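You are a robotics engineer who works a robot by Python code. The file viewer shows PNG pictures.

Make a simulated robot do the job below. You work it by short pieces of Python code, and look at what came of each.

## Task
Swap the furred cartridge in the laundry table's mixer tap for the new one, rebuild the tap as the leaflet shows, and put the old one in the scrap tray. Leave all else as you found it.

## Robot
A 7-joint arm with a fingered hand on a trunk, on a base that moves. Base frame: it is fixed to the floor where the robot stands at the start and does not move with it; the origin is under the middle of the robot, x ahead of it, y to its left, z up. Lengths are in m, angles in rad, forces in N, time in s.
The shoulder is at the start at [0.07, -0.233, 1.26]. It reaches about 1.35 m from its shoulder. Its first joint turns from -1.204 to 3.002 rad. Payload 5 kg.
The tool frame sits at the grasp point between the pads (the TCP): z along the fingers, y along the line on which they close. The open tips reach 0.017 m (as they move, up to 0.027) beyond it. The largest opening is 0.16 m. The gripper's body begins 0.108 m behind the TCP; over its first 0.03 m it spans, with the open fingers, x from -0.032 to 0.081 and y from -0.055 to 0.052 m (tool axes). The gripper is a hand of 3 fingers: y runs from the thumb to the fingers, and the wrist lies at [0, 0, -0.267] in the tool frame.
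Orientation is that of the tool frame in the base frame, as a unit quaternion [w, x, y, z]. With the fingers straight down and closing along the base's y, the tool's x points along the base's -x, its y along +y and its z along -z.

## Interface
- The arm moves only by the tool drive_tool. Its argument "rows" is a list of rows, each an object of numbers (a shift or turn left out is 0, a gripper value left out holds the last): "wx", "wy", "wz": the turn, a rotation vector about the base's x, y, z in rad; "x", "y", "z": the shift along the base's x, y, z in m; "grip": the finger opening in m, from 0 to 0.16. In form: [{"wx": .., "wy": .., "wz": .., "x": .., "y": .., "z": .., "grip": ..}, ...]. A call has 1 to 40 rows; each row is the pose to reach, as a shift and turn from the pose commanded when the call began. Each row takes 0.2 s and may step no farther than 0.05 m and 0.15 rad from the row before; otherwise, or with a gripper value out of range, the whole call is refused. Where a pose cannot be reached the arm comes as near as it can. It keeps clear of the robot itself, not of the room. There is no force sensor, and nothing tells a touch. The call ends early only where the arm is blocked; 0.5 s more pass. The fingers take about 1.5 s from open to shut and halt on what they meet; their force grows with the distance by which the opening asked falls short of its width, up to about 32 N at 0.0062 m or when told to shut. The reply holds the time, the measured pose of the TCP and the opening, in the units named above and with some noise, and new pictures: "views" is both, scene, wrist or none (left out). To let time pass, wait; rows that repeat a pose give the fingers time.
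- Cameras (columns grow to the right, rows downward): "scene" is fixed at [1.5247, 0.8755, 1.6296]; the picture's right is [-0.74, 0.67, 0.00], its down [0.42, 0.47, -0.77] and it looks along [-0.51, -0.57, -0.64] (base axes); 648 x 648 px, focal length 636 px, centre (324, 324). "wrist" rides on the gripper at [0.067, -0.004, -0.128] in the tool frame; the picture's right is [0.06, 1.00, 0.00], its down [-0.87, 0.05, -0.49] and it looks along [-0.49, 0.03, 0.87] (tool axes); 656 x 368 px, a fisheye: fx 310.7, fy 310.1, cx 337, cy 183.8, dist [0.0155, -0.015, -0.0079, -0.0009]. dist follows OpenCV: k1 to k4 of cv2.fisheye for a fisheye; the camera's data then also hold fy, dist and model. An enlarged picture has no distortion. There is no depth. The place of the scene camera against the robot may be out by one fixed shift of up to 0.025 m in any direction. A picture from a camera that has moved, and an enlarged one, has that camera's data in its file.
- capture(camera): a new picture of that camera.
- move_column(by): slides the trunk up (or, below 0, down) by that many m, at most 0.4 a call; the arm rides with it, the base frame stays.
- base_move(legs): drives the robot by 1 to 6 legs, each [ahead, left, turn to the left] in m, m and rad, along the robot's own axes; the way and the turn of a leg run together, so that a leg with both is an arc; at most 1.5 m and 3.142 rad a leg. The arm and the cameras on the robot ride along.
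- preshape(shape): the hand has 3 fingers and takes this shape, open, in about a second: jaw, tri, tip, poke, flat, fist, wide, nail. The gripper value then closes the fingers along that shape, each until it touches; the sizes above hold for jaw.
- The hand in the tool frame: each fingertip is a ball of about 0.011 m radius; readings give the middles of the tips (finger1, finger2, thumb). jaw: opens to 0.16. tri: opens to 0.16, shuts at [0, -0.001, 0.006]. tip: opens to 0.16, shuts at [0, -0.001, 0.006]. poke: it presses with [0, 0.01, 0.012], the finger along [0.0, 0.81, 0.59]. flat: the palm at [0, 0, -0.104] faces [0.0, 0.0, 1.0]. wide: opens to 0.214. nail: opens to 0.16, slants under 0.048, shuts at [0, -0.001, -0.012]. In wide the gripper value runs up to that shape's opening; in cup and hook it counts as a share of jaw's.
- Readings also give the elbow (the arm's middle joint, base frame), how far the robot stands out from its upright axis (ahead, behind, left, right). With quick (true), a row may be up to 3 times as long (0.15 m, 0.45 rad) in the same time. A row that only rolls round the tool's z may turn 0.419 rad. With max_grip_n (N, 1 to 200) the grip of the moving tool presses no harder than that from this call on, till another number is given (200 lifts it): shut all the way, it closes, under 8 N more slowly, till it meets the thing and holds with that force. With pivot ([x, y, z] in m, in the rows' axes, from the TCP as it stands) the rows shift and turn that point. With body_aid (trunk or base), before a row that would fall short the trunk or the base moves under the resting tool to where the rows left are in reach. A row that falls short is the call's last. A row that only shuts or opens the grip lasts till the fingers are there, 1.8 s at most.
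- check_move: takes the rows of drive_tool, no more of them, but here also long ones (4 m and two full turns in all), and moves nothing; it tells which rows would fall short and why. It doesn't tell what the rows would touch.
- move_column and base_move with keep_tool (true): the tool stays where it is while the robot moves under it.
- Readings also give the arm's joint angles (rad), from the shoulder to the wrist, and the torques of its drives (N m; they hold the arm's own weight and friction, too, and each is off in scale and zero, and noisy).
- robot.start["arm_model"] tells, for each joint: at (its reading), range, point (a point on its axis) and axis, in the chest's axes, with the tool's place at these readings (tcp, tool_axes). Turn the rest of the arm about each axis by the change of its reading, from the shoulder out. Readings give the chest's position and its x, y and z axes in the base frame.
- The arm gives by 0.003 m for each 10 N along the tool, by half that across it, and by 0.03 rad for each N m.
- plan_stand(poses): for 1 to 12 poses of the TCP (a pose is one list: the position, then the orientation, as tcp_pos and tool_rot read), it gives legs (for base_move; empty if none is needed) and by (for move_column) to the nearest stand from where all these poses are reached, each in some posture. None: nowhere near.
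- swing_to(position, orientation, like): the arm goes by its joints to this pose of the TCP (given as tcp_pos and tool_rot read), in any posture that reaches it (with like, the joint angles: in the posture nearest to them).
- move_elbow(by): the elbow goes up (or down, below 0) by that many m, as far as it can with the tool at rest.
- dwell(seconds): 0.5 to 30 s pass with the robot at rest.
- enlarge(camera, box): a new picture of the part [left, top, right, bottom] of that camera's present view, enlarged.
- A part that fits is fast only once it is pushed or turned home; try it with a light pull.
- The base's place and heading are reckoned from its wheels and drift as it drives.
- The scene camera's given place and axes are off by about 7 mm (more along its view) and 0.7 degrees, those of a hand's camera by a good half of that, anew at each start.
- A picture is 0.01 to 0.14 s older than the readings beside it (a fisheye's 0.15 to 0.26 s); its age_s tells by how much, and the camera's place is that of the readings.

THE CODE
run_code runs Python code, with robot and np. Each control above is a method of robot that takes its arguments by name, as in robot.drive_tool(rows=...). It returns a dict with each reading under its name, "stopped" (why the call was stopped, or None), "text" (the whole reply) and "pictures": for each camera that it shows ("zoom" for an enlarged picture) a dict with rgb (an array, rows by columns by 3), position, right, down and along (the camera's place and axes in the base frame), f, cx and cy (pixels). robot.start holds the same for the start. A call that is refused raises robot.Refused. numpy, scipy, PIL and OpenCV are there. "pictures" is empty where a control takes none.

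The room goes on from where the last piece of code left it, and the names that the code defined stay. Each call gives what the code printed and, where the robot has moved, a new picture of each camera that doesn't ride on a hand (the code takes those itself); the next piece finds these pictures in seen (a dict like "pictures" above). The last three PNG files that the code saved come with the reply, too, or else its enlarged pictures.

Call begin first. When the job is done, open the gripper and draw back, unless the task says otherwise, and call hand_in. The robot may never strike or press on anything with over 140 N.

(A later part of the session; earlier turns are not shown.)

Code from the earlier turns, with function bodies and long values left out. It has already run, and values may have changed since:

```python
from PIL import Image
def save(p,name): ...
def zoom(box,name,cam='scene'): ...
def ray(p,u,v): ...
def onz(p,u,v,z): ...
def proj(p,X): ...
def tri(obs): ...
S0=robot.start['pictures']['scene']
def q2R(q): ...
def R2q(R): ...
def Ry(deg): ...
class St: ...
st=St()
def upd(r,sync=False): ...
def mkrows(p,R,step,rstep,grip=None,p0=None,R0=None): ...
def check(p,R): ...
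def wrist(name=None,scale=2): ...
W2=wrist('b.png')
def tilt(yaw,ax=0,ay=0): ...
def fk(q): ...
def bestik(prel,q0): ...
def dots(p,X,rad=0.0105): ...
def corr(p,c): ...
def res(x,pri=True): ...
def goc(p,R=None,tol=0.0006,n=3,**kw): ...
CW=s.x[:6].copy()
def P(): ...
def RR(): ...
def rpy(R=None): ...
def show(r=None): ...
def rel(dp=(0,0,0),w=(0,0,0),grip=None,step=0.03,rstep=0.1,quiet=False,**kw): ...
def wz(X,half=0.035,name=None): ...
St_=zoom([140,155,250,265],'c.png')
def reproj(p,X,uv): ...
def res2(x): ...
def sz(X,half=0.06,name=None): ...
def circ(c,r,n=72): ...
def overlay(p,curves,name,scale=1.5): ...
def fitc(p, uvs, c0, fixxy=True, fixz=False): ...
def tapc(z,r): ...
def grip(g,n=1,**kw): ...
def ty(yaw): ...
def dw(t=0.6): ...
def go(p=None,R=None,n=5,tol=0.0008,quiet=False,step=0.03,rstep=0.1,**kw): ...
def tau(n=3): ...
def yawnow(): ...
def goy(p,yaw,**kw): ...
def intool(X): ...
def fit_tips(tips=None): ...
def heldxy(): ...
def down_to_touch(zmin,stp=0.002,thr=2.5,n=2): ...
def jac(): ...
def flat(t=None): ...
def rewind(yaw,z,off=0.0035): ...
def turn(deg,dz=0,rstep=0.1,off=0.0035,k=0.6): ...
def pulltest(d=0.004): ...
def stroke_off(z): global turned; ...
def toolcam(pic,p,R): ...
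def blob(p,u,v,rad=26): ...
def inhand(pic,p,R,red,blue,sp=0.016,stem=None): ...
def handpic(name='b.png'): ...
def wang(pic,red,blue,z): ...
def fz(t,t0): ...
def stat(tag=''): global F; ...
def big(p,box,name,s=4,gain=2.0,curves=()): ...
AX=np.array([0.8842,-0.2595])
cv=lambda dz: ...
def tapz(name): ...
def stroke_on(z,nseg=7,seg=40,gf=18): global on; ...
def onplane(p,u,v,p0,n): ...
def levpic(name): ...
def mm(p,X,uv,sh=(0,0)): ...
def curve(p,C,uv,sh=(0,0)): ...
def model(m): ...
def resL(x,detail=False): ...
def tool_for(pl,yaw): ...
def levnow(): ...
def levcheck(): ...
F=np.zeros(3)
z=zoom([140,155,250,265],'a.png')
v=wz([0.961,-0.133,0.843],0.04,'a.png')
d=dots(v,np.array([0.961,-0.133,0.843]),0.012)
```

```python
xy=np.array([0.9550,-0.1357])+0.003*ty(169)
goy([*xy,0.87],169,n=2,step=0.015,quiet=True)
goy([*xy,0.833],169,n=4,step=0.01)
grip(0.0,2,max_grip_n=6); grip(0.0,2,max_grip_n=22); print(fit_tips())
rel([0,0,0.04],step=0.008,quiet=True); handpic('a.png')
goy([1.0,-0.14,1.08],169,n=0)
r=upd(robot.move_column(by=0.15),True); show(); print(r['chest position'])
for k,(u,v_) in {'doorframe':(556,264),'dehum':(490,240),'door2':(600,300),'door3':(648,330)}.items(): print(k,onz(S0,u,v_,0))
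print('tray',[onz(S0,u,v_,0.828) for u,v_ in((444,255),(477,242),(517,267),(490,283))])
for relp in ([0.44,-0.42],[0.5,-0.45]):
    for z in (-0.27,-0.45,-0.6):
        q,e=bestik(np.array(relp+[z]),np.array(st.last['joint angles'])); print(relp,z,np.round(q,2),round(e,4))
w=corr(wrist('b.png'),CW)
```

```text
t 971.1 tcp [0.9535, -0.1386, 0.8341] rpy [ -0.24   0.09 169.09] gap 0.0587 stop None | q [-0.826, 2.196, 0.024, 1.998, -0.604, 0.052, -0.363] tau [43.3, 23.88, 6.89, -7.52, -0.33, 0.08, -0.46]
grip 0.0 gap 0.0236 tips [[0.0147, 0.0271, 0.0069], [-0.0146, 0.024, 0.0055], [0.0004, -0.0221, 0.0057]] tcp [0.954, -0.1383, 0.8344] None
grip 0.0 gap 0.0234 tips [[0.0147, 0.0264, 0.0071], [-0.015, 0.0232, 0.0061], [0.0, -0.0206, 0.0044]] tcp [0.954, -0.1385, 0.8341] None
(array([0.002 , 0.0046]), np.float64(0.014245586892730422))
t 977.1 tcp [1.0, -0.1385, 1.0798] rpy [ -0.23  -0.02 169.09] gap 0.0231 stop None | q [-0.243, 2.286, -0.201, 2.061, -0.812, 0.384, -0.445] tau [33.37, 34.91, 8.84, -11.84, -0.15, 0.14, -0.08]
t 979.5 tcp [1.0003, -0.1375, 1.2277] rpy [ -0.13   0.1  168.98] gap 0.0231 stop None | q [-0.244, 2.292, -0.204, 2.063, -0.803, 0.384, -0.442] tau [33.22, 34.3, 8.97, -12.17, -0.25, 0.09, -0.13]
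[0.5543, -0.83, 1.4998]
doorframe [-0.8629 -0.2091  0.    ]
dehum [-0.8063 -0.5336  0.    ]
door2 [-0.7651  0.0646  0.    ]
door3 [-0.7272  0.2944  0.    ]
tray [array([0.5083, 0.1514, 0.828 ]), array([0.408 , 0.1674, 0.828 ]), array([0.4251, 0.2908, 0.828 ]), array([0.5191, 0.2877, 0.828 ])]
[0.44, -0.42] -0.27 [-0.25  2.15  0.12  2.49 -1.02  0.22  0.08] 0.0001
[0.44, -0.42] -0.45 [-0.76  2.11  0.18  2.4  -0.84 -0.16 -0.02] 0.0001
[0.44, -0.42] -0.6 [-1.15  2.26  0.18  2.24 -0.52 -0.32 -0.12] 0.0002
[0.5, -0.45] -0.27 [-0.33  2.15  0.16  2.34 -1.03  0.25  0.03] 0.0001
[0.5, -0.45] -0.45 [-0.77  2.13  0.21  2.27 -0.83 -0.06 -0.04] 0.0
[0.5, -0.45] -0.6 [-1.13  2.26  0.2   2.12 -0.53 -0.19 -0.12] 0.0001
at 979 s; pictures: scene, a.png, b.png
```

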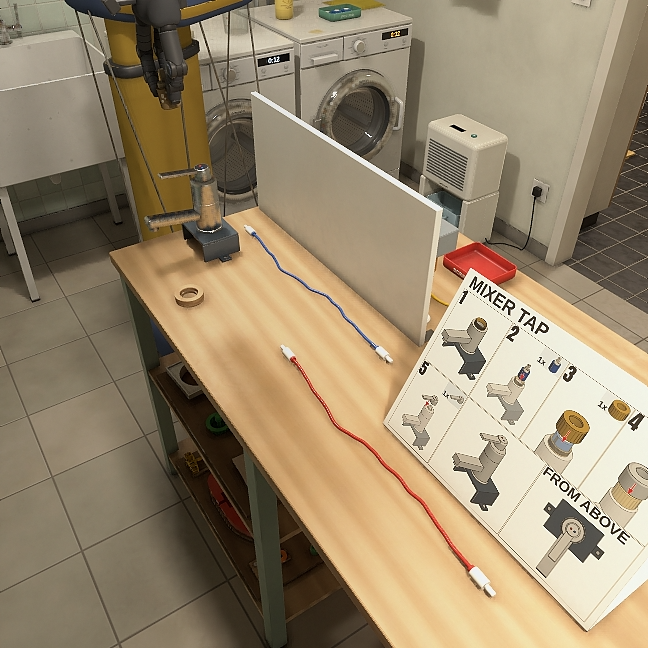

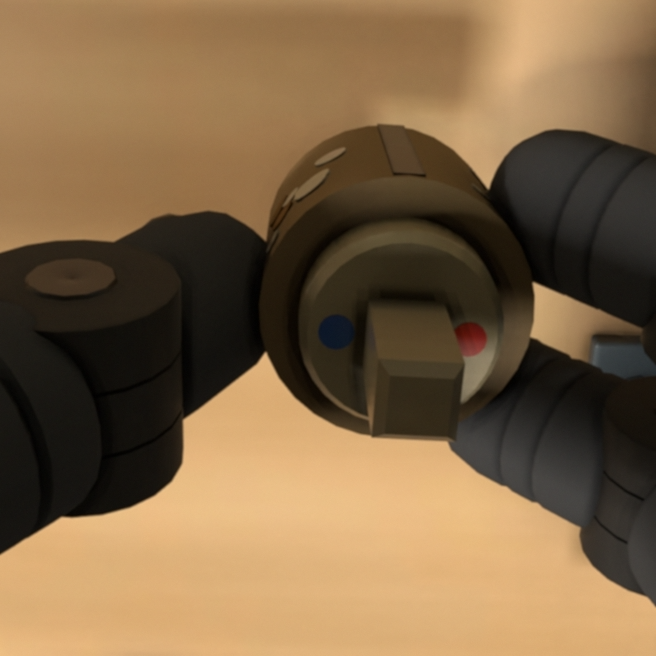

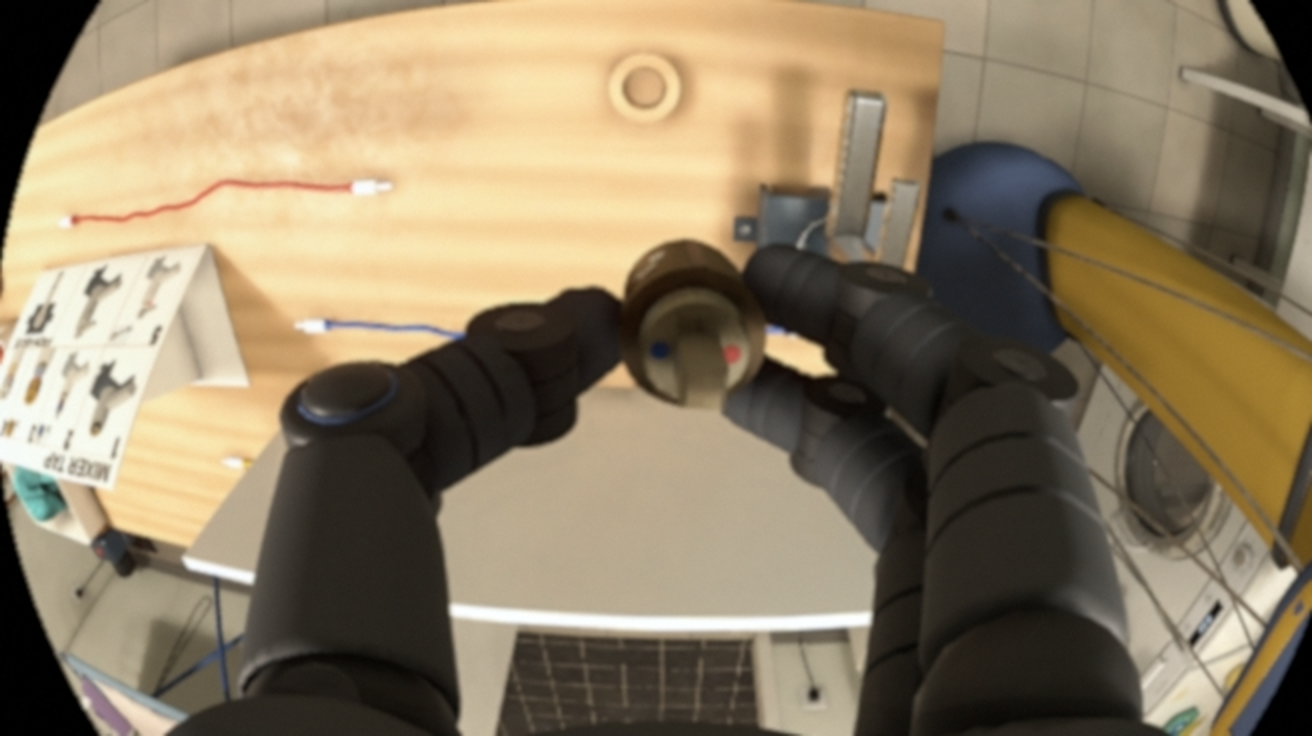

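```python
goy([0.88,-0.20,1.25],150,n=0)
def drive_to(X,Y,H=None):
    x_,y_,h=st.last['robot x, y, heading']; d=np.array([X-x_,Y-y_]); a=d@[np.cos(h),np.sin(h)]; l=d@[-np.sin(h),np.cos(h)]
    legs=[[float(a),float(l),0]] if np.linalg.norm(d)>0.01 else []
    if H is not None: legs.append([0,0,float(np.radians(H)-h)])
    r=upd(robot.base_move(legs=legs),True); print(r['robot x, y, heading'],r['stopped'],r['tcp_pos'],r['finger_gap']); return r
r=drive_to(-0.08,-0.75)
if not r['stopped']: drive_to(*st.last['robot x, y, heading'][:2],H=65)
w=corr(wrist('b.png'),CW)
```

```text
t 980.9 tcp [0.8789, -0.2009, 1.2511] rpy [  0.06  -0.22 150.34] gap 0.0231 stop None | q [-0.25, 2.318, -0.01, 2.281, -0.846, 0.337, 0.154] tau [31.71, 29.8, 9.09, -10.55, -0.02, 0.09, -0.03]
[-0.0804, -0.7395, 1.846] None [0.2539, -0.1052, 1.2501] 0.0231
[-0.0778, -0.7389, 1.137] None [0.587, -0.4706, 1.2499] 0.0231
at 987 s; pictures: scene, b.png
```

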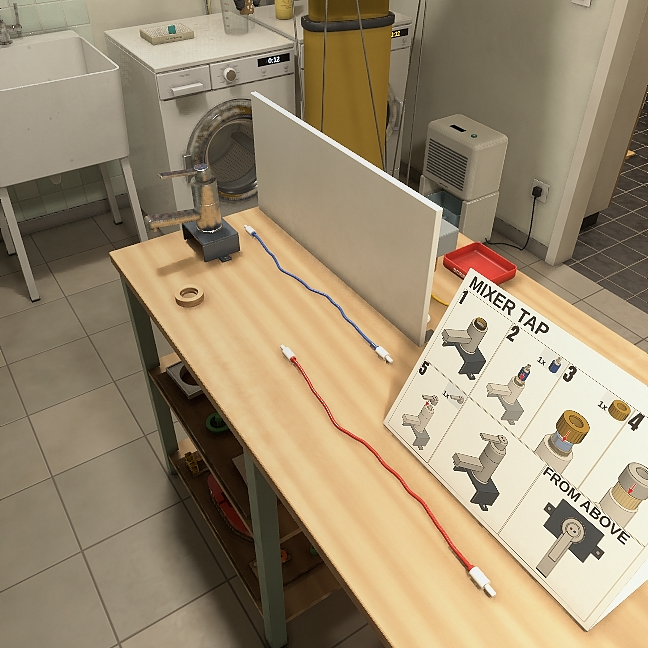

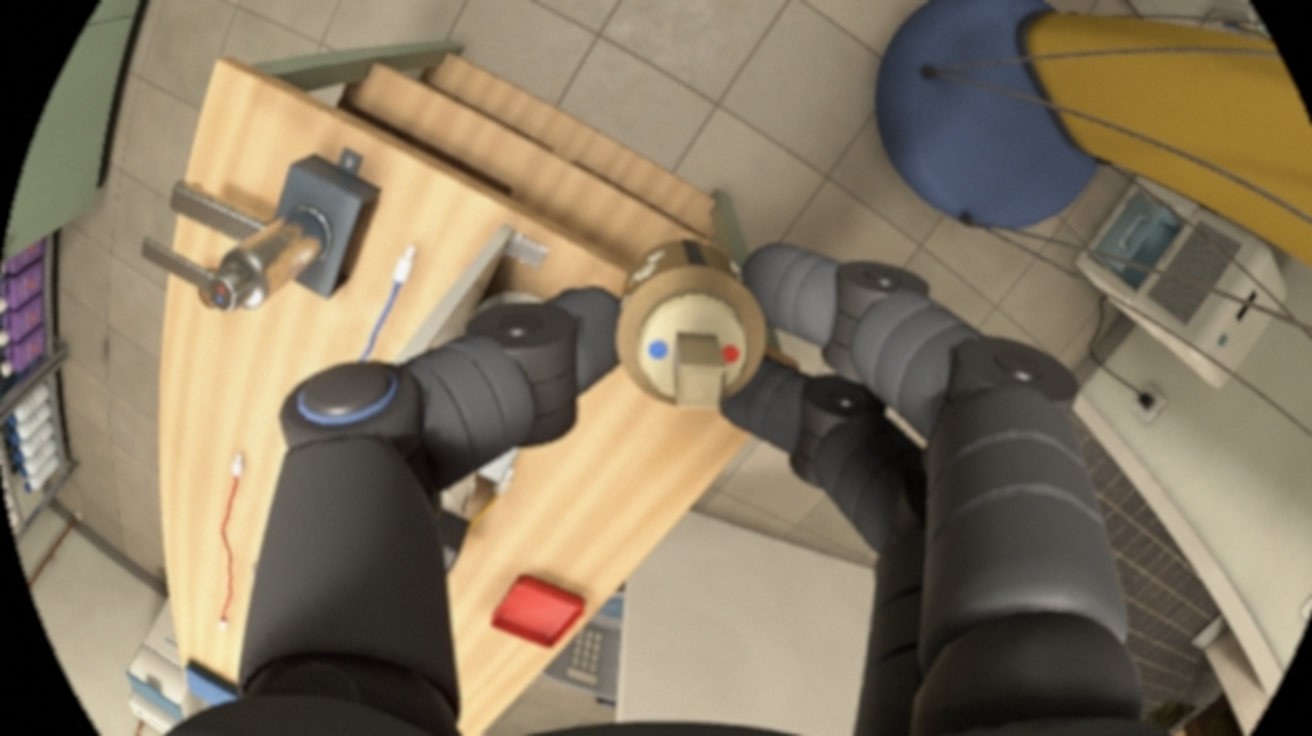

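```python
for k,(u,v_) in {'door1':(690,512),'door2':(872,567)}.items(): print(k,onz(w,u/2,v_/2,0))
for uv in ((625,580),(618,720)):
    o,d=ray(w,uv[0]/2,uv[1]/2); print('edge ray',[ (o+d*(y_-o[1])/d[1]).round(3) for y_ in (0.3,0.4,0.5,0.6)])
print('tray',[onz(w,u/2,v_/2,0.828).round(3) for u,v_ in((527,577),(585,602),(548,646),(492,620))])
print('tap',onz(w,219/2,293/2,1.0))
print(tri([(W2,1113/2,20/2),(w,625/2,600/2)]))
```

```text
door1 [0.0499 0.6437 0.    ]
door2 [-0.6456  0.6576  0.    ]
edge ray [array([0.349, 0.3  , 0.642]), array([0.317, 0.4  , 0.553]), array([0.285, 0.5  , 0.465]), array([0.253, 0.6  , 0.376])]
edge ray [array([0.344, 0.3  , 0.929]), array([0.312, 0.4  , 0.875]), array([0.28 , 0.5  , 0.821]), array([0.247, 0.6  , 0.766])]
tray [array([0.54 , 0.144, 0.828]), array([0.45 , 0.161, 0.828]), array([0.468, 0.298, 0.828]), array([0.564, 0.272, 0.828])]
tap [ 0.8903 -0.2516  1.    ]
(array([0.3224, 0.3981, 0.6101]), array([0.0076, 0.0076]))
at 987 s; pictures: none, as the robot has not moved
```

```python
r=drive_to(-0.12,-0.04)
go([0.46,0.18,1.22],RR(),n=0)
w=corr(wrist('b.png'),CW); print(r['robot x, y, heading'])
```

```text
[-0.1213, -0.0568, 1.142] None [0.5437, 0.2161, 1.2513] 0.0231
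t 992.4 tcp [0.4601, 0.1809, 1.2205] rpy [  0.01  -0.41 110.52] gap 0.0231 stop None | q [-0.264, 2.3, 0.023, 2.471, -0.831, 0.206, 0.309] tau [28.55, 27.18, 7.3, -9.54, -0.32, 0.08, -0.3]
[-0.1213, -0.0568, 1.142]
at 992 s; pictures: scene, b.png
```

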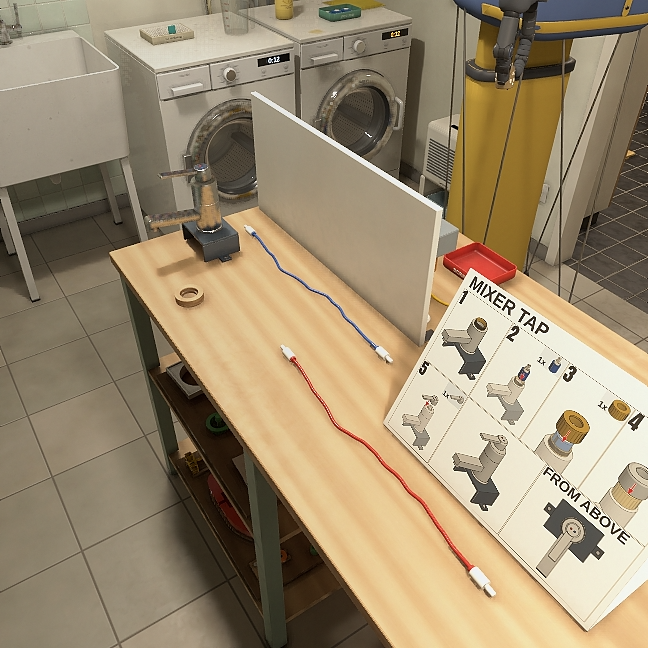

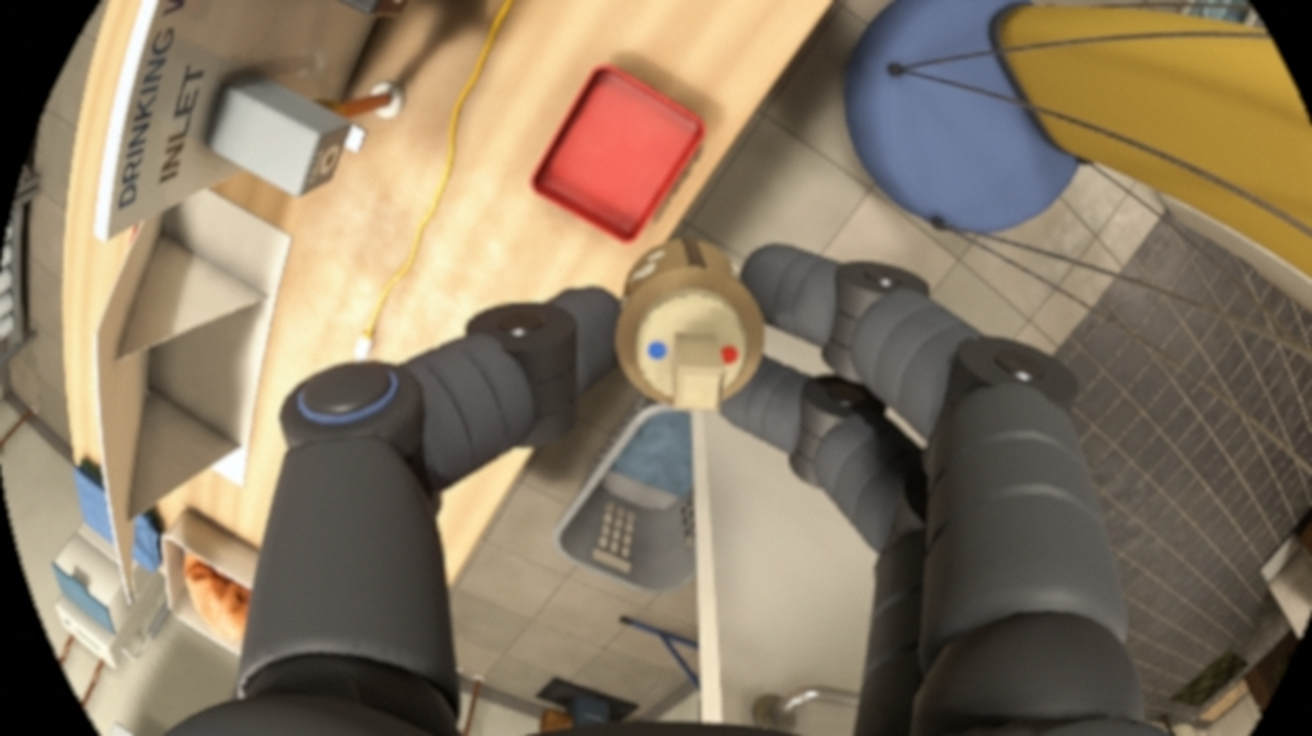

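```python
cs=np.array([onz(w,u/2,v_/2,0.825) for u,v_ in((603,62),(708,123),(630,243),(528,185))]); print(cs,cs.mean(0))
print('box',onz(w,350/2,120/2,1.0),onz(w,300/2,195/2,1.0))
TC=cs.mean(0)
go([TC[0],TC[1],1.2],Ry(50),n=0,quiet=True)
go([TC[0],TC[1],1.18],Ry(-9),n=0)
r=upd(robot.move_column(by=-0.18),True); show(); print(r['elbow'])
go([TC[0],TC[1],0.93],Ry(-9),n=2,step=0.02); print(st.last['elbow'])
w=corr(wrist('b.png'),CW); zoom([420,190,540,310],'c.png')
```

```text
[[0.5374 0.1544 0.825 ]
 [0.4368 0.1681 0.825 ]
 [0.4554 0.2942 0.825 ]
 [0.559  0.2784 0.825 ]] [0.4972 0.2238 0.825 ]
box [0.6578 0.2233 1.    ] [0.683  0.2824 1.    ]
t 998.6 tcp [0.4954, 0.2233, 1.1807] rpy [-0.13  0.22 -8.95] gap 0.0231 stop None | q [-0.442, 2.248, 0.126, 2.347, -0.869, 0.169, 2.34] tau [35.06, 26.64, 9.13, -8.04, -0.27, 0.27, -0.08]
t 1001.4 tcp [0.4961, 0.2233, 1.0016] rpy [-0.12  0.11 -8.95] gap 0.0231 stop None | q [-0.44, 2.257, 0.117, 2.346, -0.859, 0.171, 2.34] tau [35.45, 25.88, 8.95, -8.37, 0.02, 0.39, -0.13]
[0.5885, -0.0987, 1.6331]
t 1003.0 tcp [0.497, 0.2235, 0.9299] rpy [ 0.11  0.12 -9.06] gap 0.0238 stop None | q [-0.611, 2.238, 0.138, 2.32, -0.799, 0.038, 2.328] tau [38.4, 25.58, 7.73, -7.81, -0.1, -0.02, -0.17]
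[0.6168, -0.0587, 1.5877]
at 1003 s; pictures: scene, b.png, c.png
```

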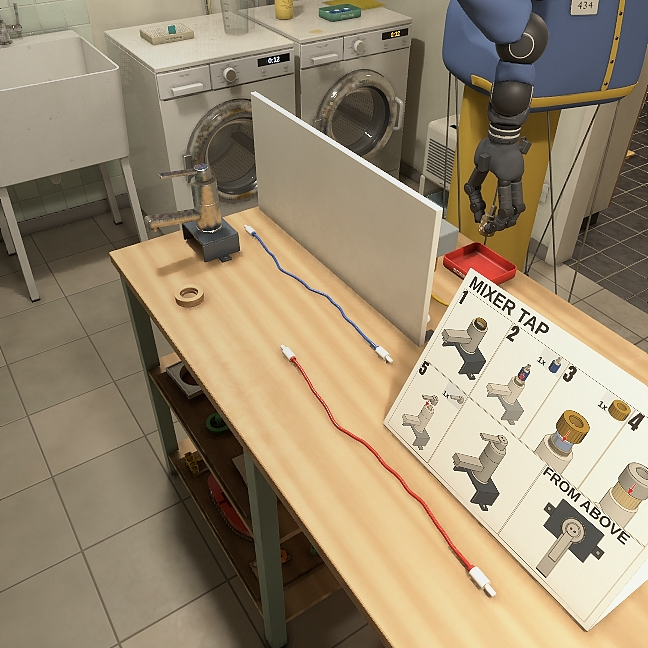

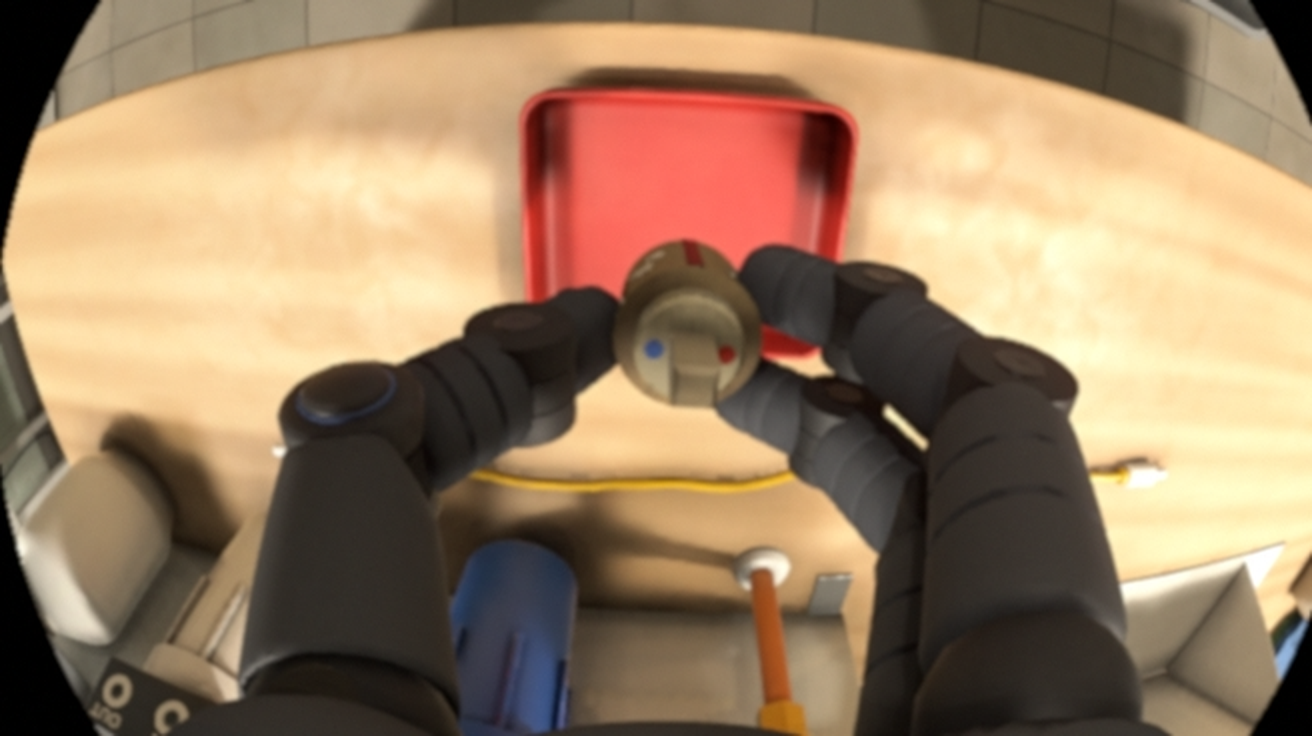

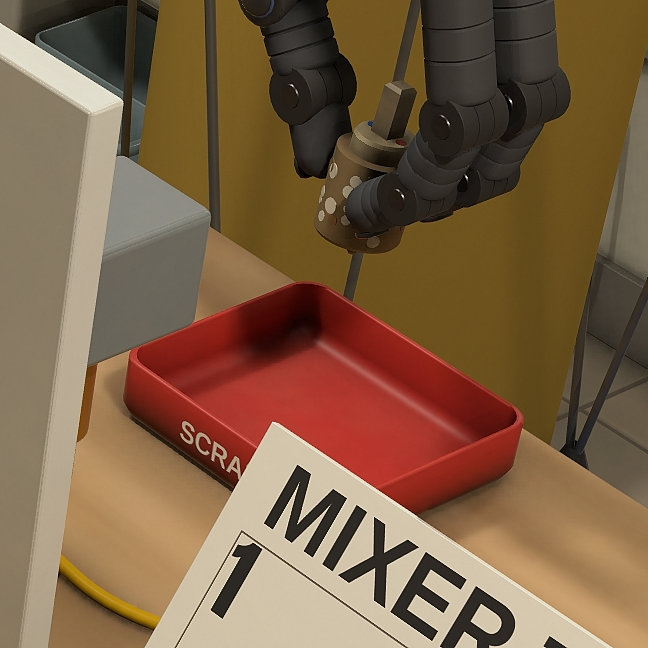

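```python
cs=np.array([onz(w,u/2,v_/2,0.825) for u,v_ in((520,88),(862,108))]); print(cs,cs.mean(0),P()+RR().apply([0.002,0.004,0]))
go([TC[0],TC[1]-0.002,0.848],Ry(-9),n=2,step=0.012)
zoom([420,190,540,310],'a.png')
t0=tau(3)
for i in range(12):
    rel([0,0,-0.0018],quiet=True); stat()
    if F[2]<-3.5 or P()[2]<0.831: break
zoom([420,190,540,310],'c.png'); w=corr(wrist('b.png'),CW)
```

```text
[[0.434  0.1731 0.825 ]
 [0.4541 0.3019 0.825 ]] [0.4441 0.2375 0.825 ] [0.4957 0.2278 0.9299]
t 1005.7 tcp [0.497, 0.2235, 0.8488] rpy [-0.01  0.11 -9.06] gap 0.0239 stop None | q [-0.819, 2.229, 0.173, 2.264, -0.724, -0.079, 2.3] tau [43.16, 19.79, 7.17, -6.45, -0.21, 0.2, -0.25]
 [0.4964 0.2222 0.8459] yaw -9.1 [ 0.4  0.1 -0.2] t7 -0.28
 [0.4974 0.2226 0.845 ] yaw -9.1 [-0.2  0.2 -1. ] t7 -0.18
 [0.4958 0.2233 0.8423] yaw -9.1 [ 0.6  0.4 -1.7] t7 -0.20
 [0.498  0.2231 0.8405] yaw -9.1 [ 0.3  0.5 -0.3] t7 -0.21
 [0.4969 0.222  0.8394] yaw -9.1 [ 0.  -0.1 -0.3] t7 -0.23
 [0.4969 0.2233 0.8368] yaw -9.1 [-0.  -0.  -1.9] t7 -0.15
 [0.4973 0.2222 0.8357] yaw -9.1 [ 0.2 -0.9 -5.9] t7 -0.28
at 1018 s; pictures: scene, a.png, c.png, b.png
```

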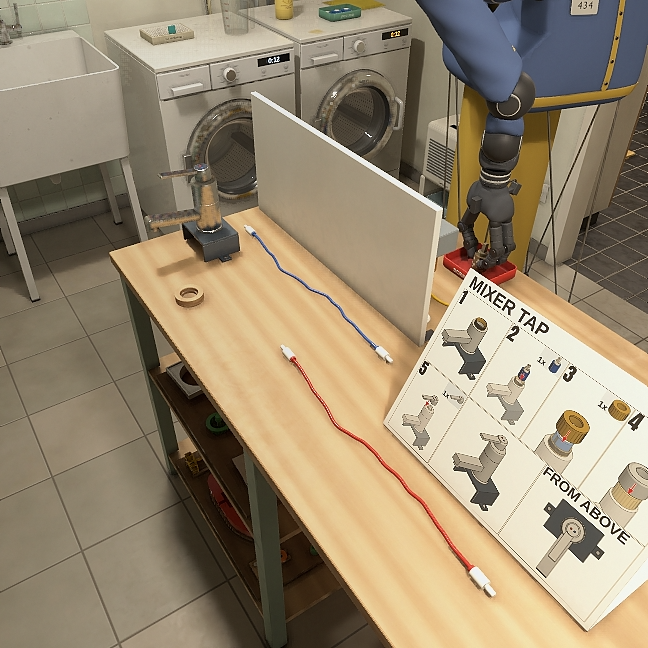

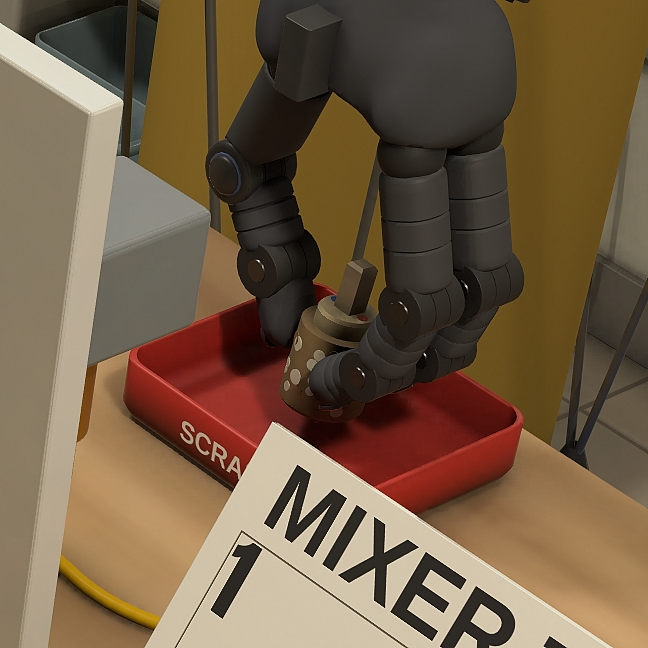

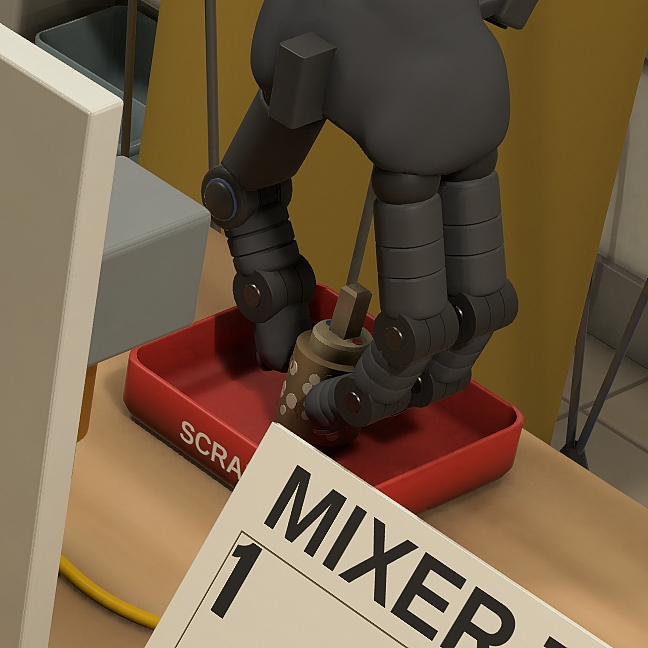

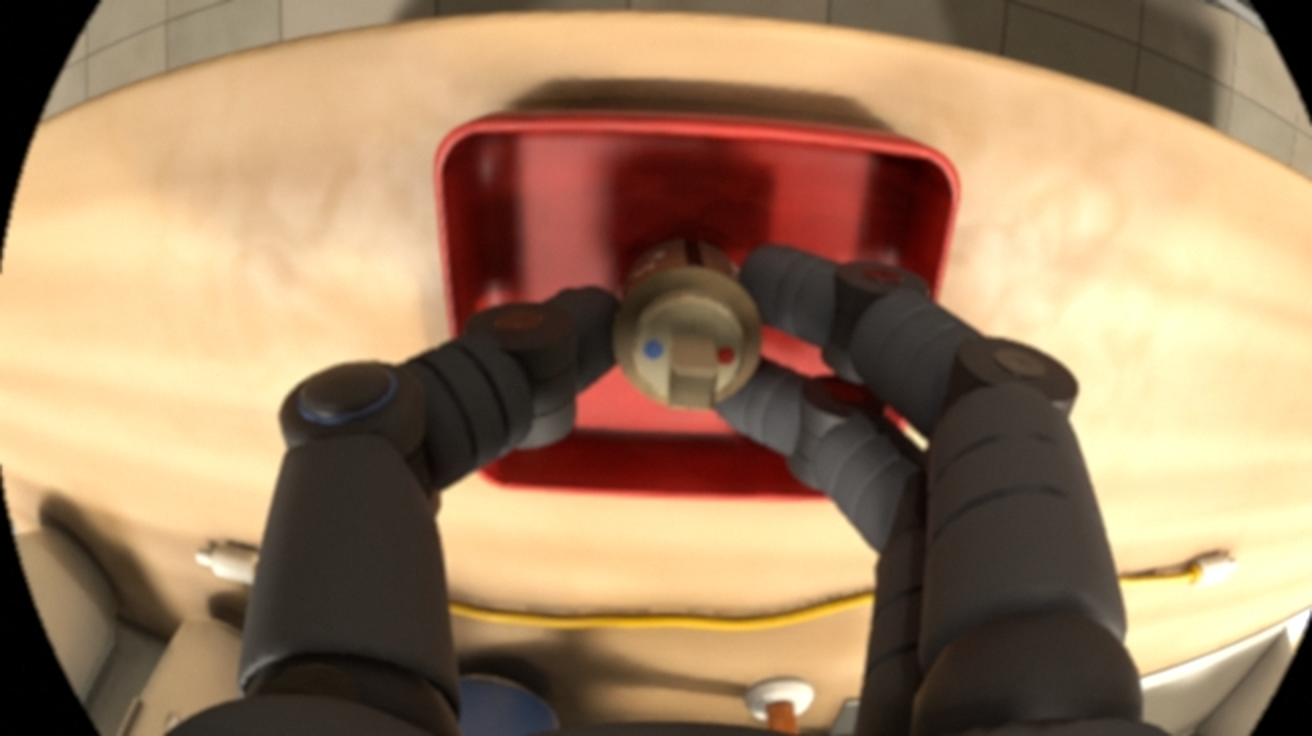

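```python
rel([0,0,0.001],quiet=True)
grip(0.034,2); grip(0.054,2)
rel([0,0,0.08],step=0.012,quiet=True)
rel([0,0,0.07],step=0.02,quiet=True)
r=upd(robot.move_column(by=0.2),True)
grip(0.16,2,max_grip_n=200); dw(3); show()
zoom([420,190,540,310],'a.png'); z=zoom([140,155,250,265],'b.png'); wrist('c.png')
print(blob(z,354,64,10),blob(St_,354,64,10))
```

```text
grip 0.034 gap 0.0333 tips [[0.015, 0.0278, 0.0068], [-0.0147, 0.027, 0.0056], [0.0006, -0.0289, 0.0052]] tcp [0.4971, 0.2225, 0.8352] None
grip 0.054 gap 0.0537 tips [[0.0146, 0.0376, 0.0058], [-0.0153, 0.0369, 0.006], [-0.001, -0.0395, 0.0047]] tcp [0.4971, 0.2225, 0.8352] None
grip 0.16 gap 0.1592 tips [[0.0147, 0.0899, 0.0057], [-0.0161, 0.0896, 0.0058], [-0.0002, -0.0928, 0.005]] tcp [0.4984, 0.2222, 1.1856] None
t 1032.2 tcp [0.4984, 0.2222, 1.1857] rpy [-0.01  0.11 -9.06] gap 0.1597 stop None | q [-0.469, 2.251, 0.119, 2.342, -0.85, 0.145, 2.337] tau [36.36, 26.29, 7.55, -9.14, -0.02, 0.18, -0.2]
(np.float64(355.01485148514854), np.float64(64.60891089108911), 101) (np.float64(355.0130434782609), np.float64(64.73478260869565), 115)
at 1032 s; pictures: scene, a.png, b.png, c.png
```

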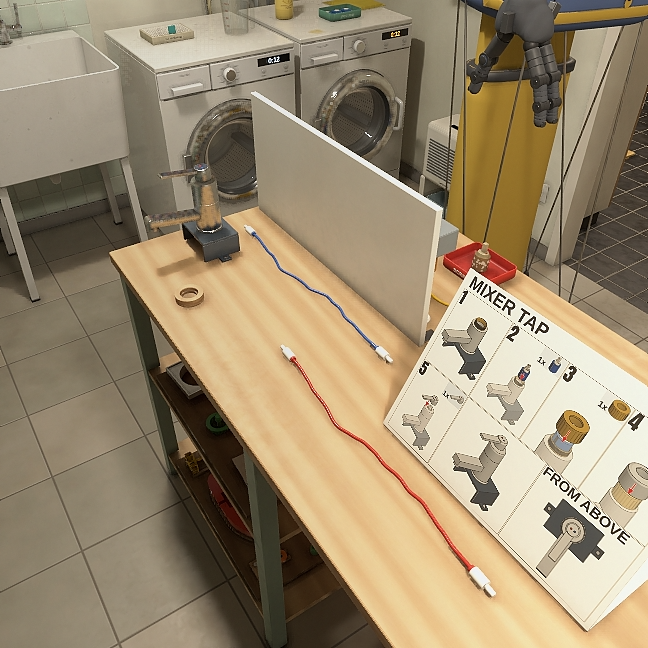

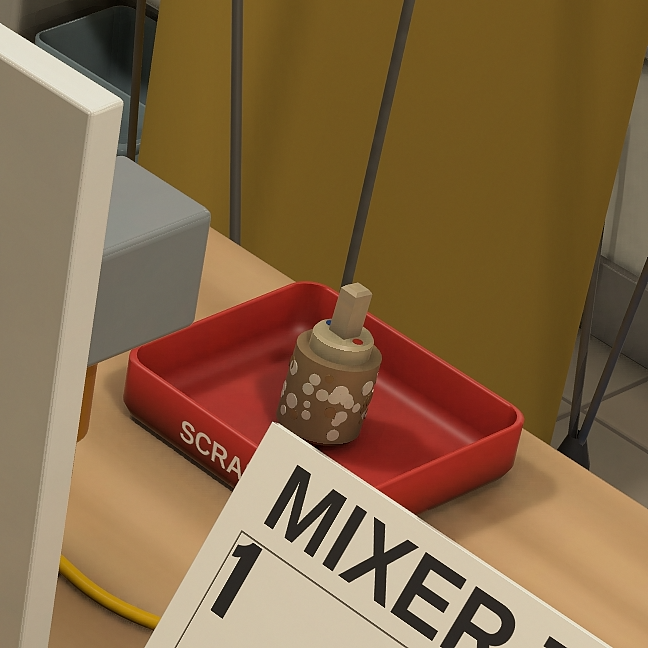

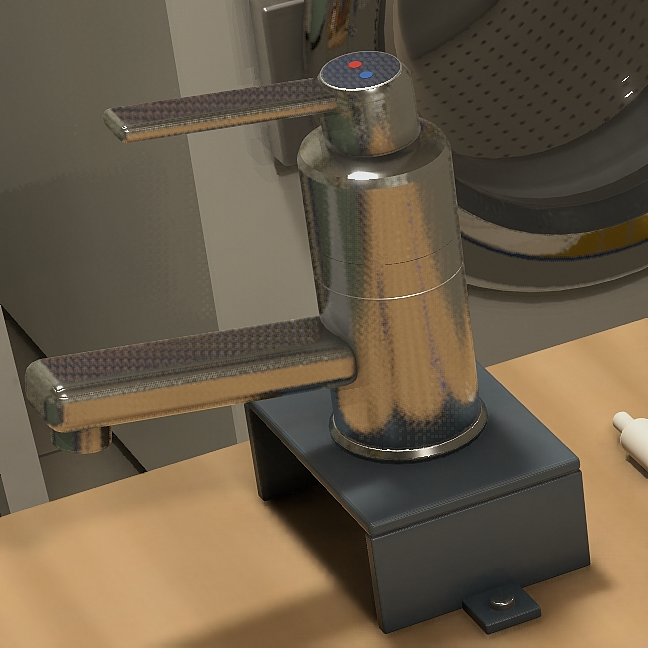

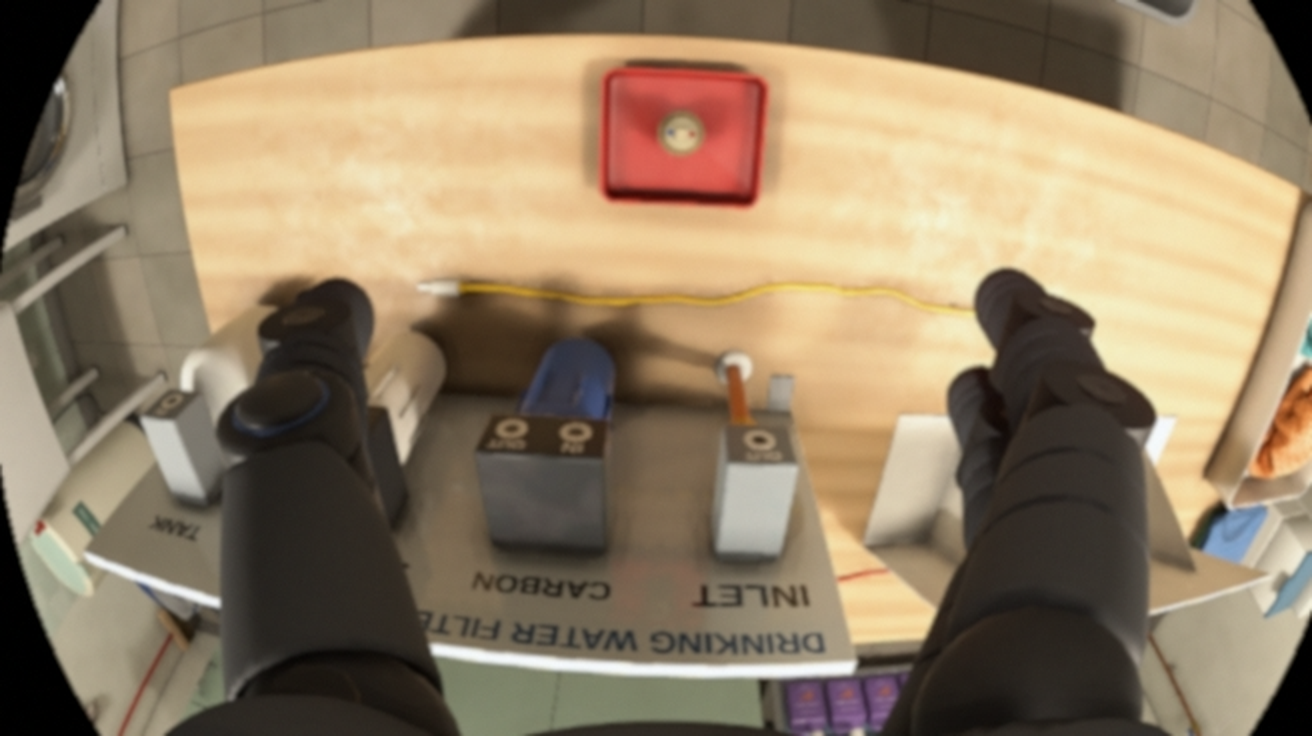

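Request:
hand_in()

```text
Handed in.
```

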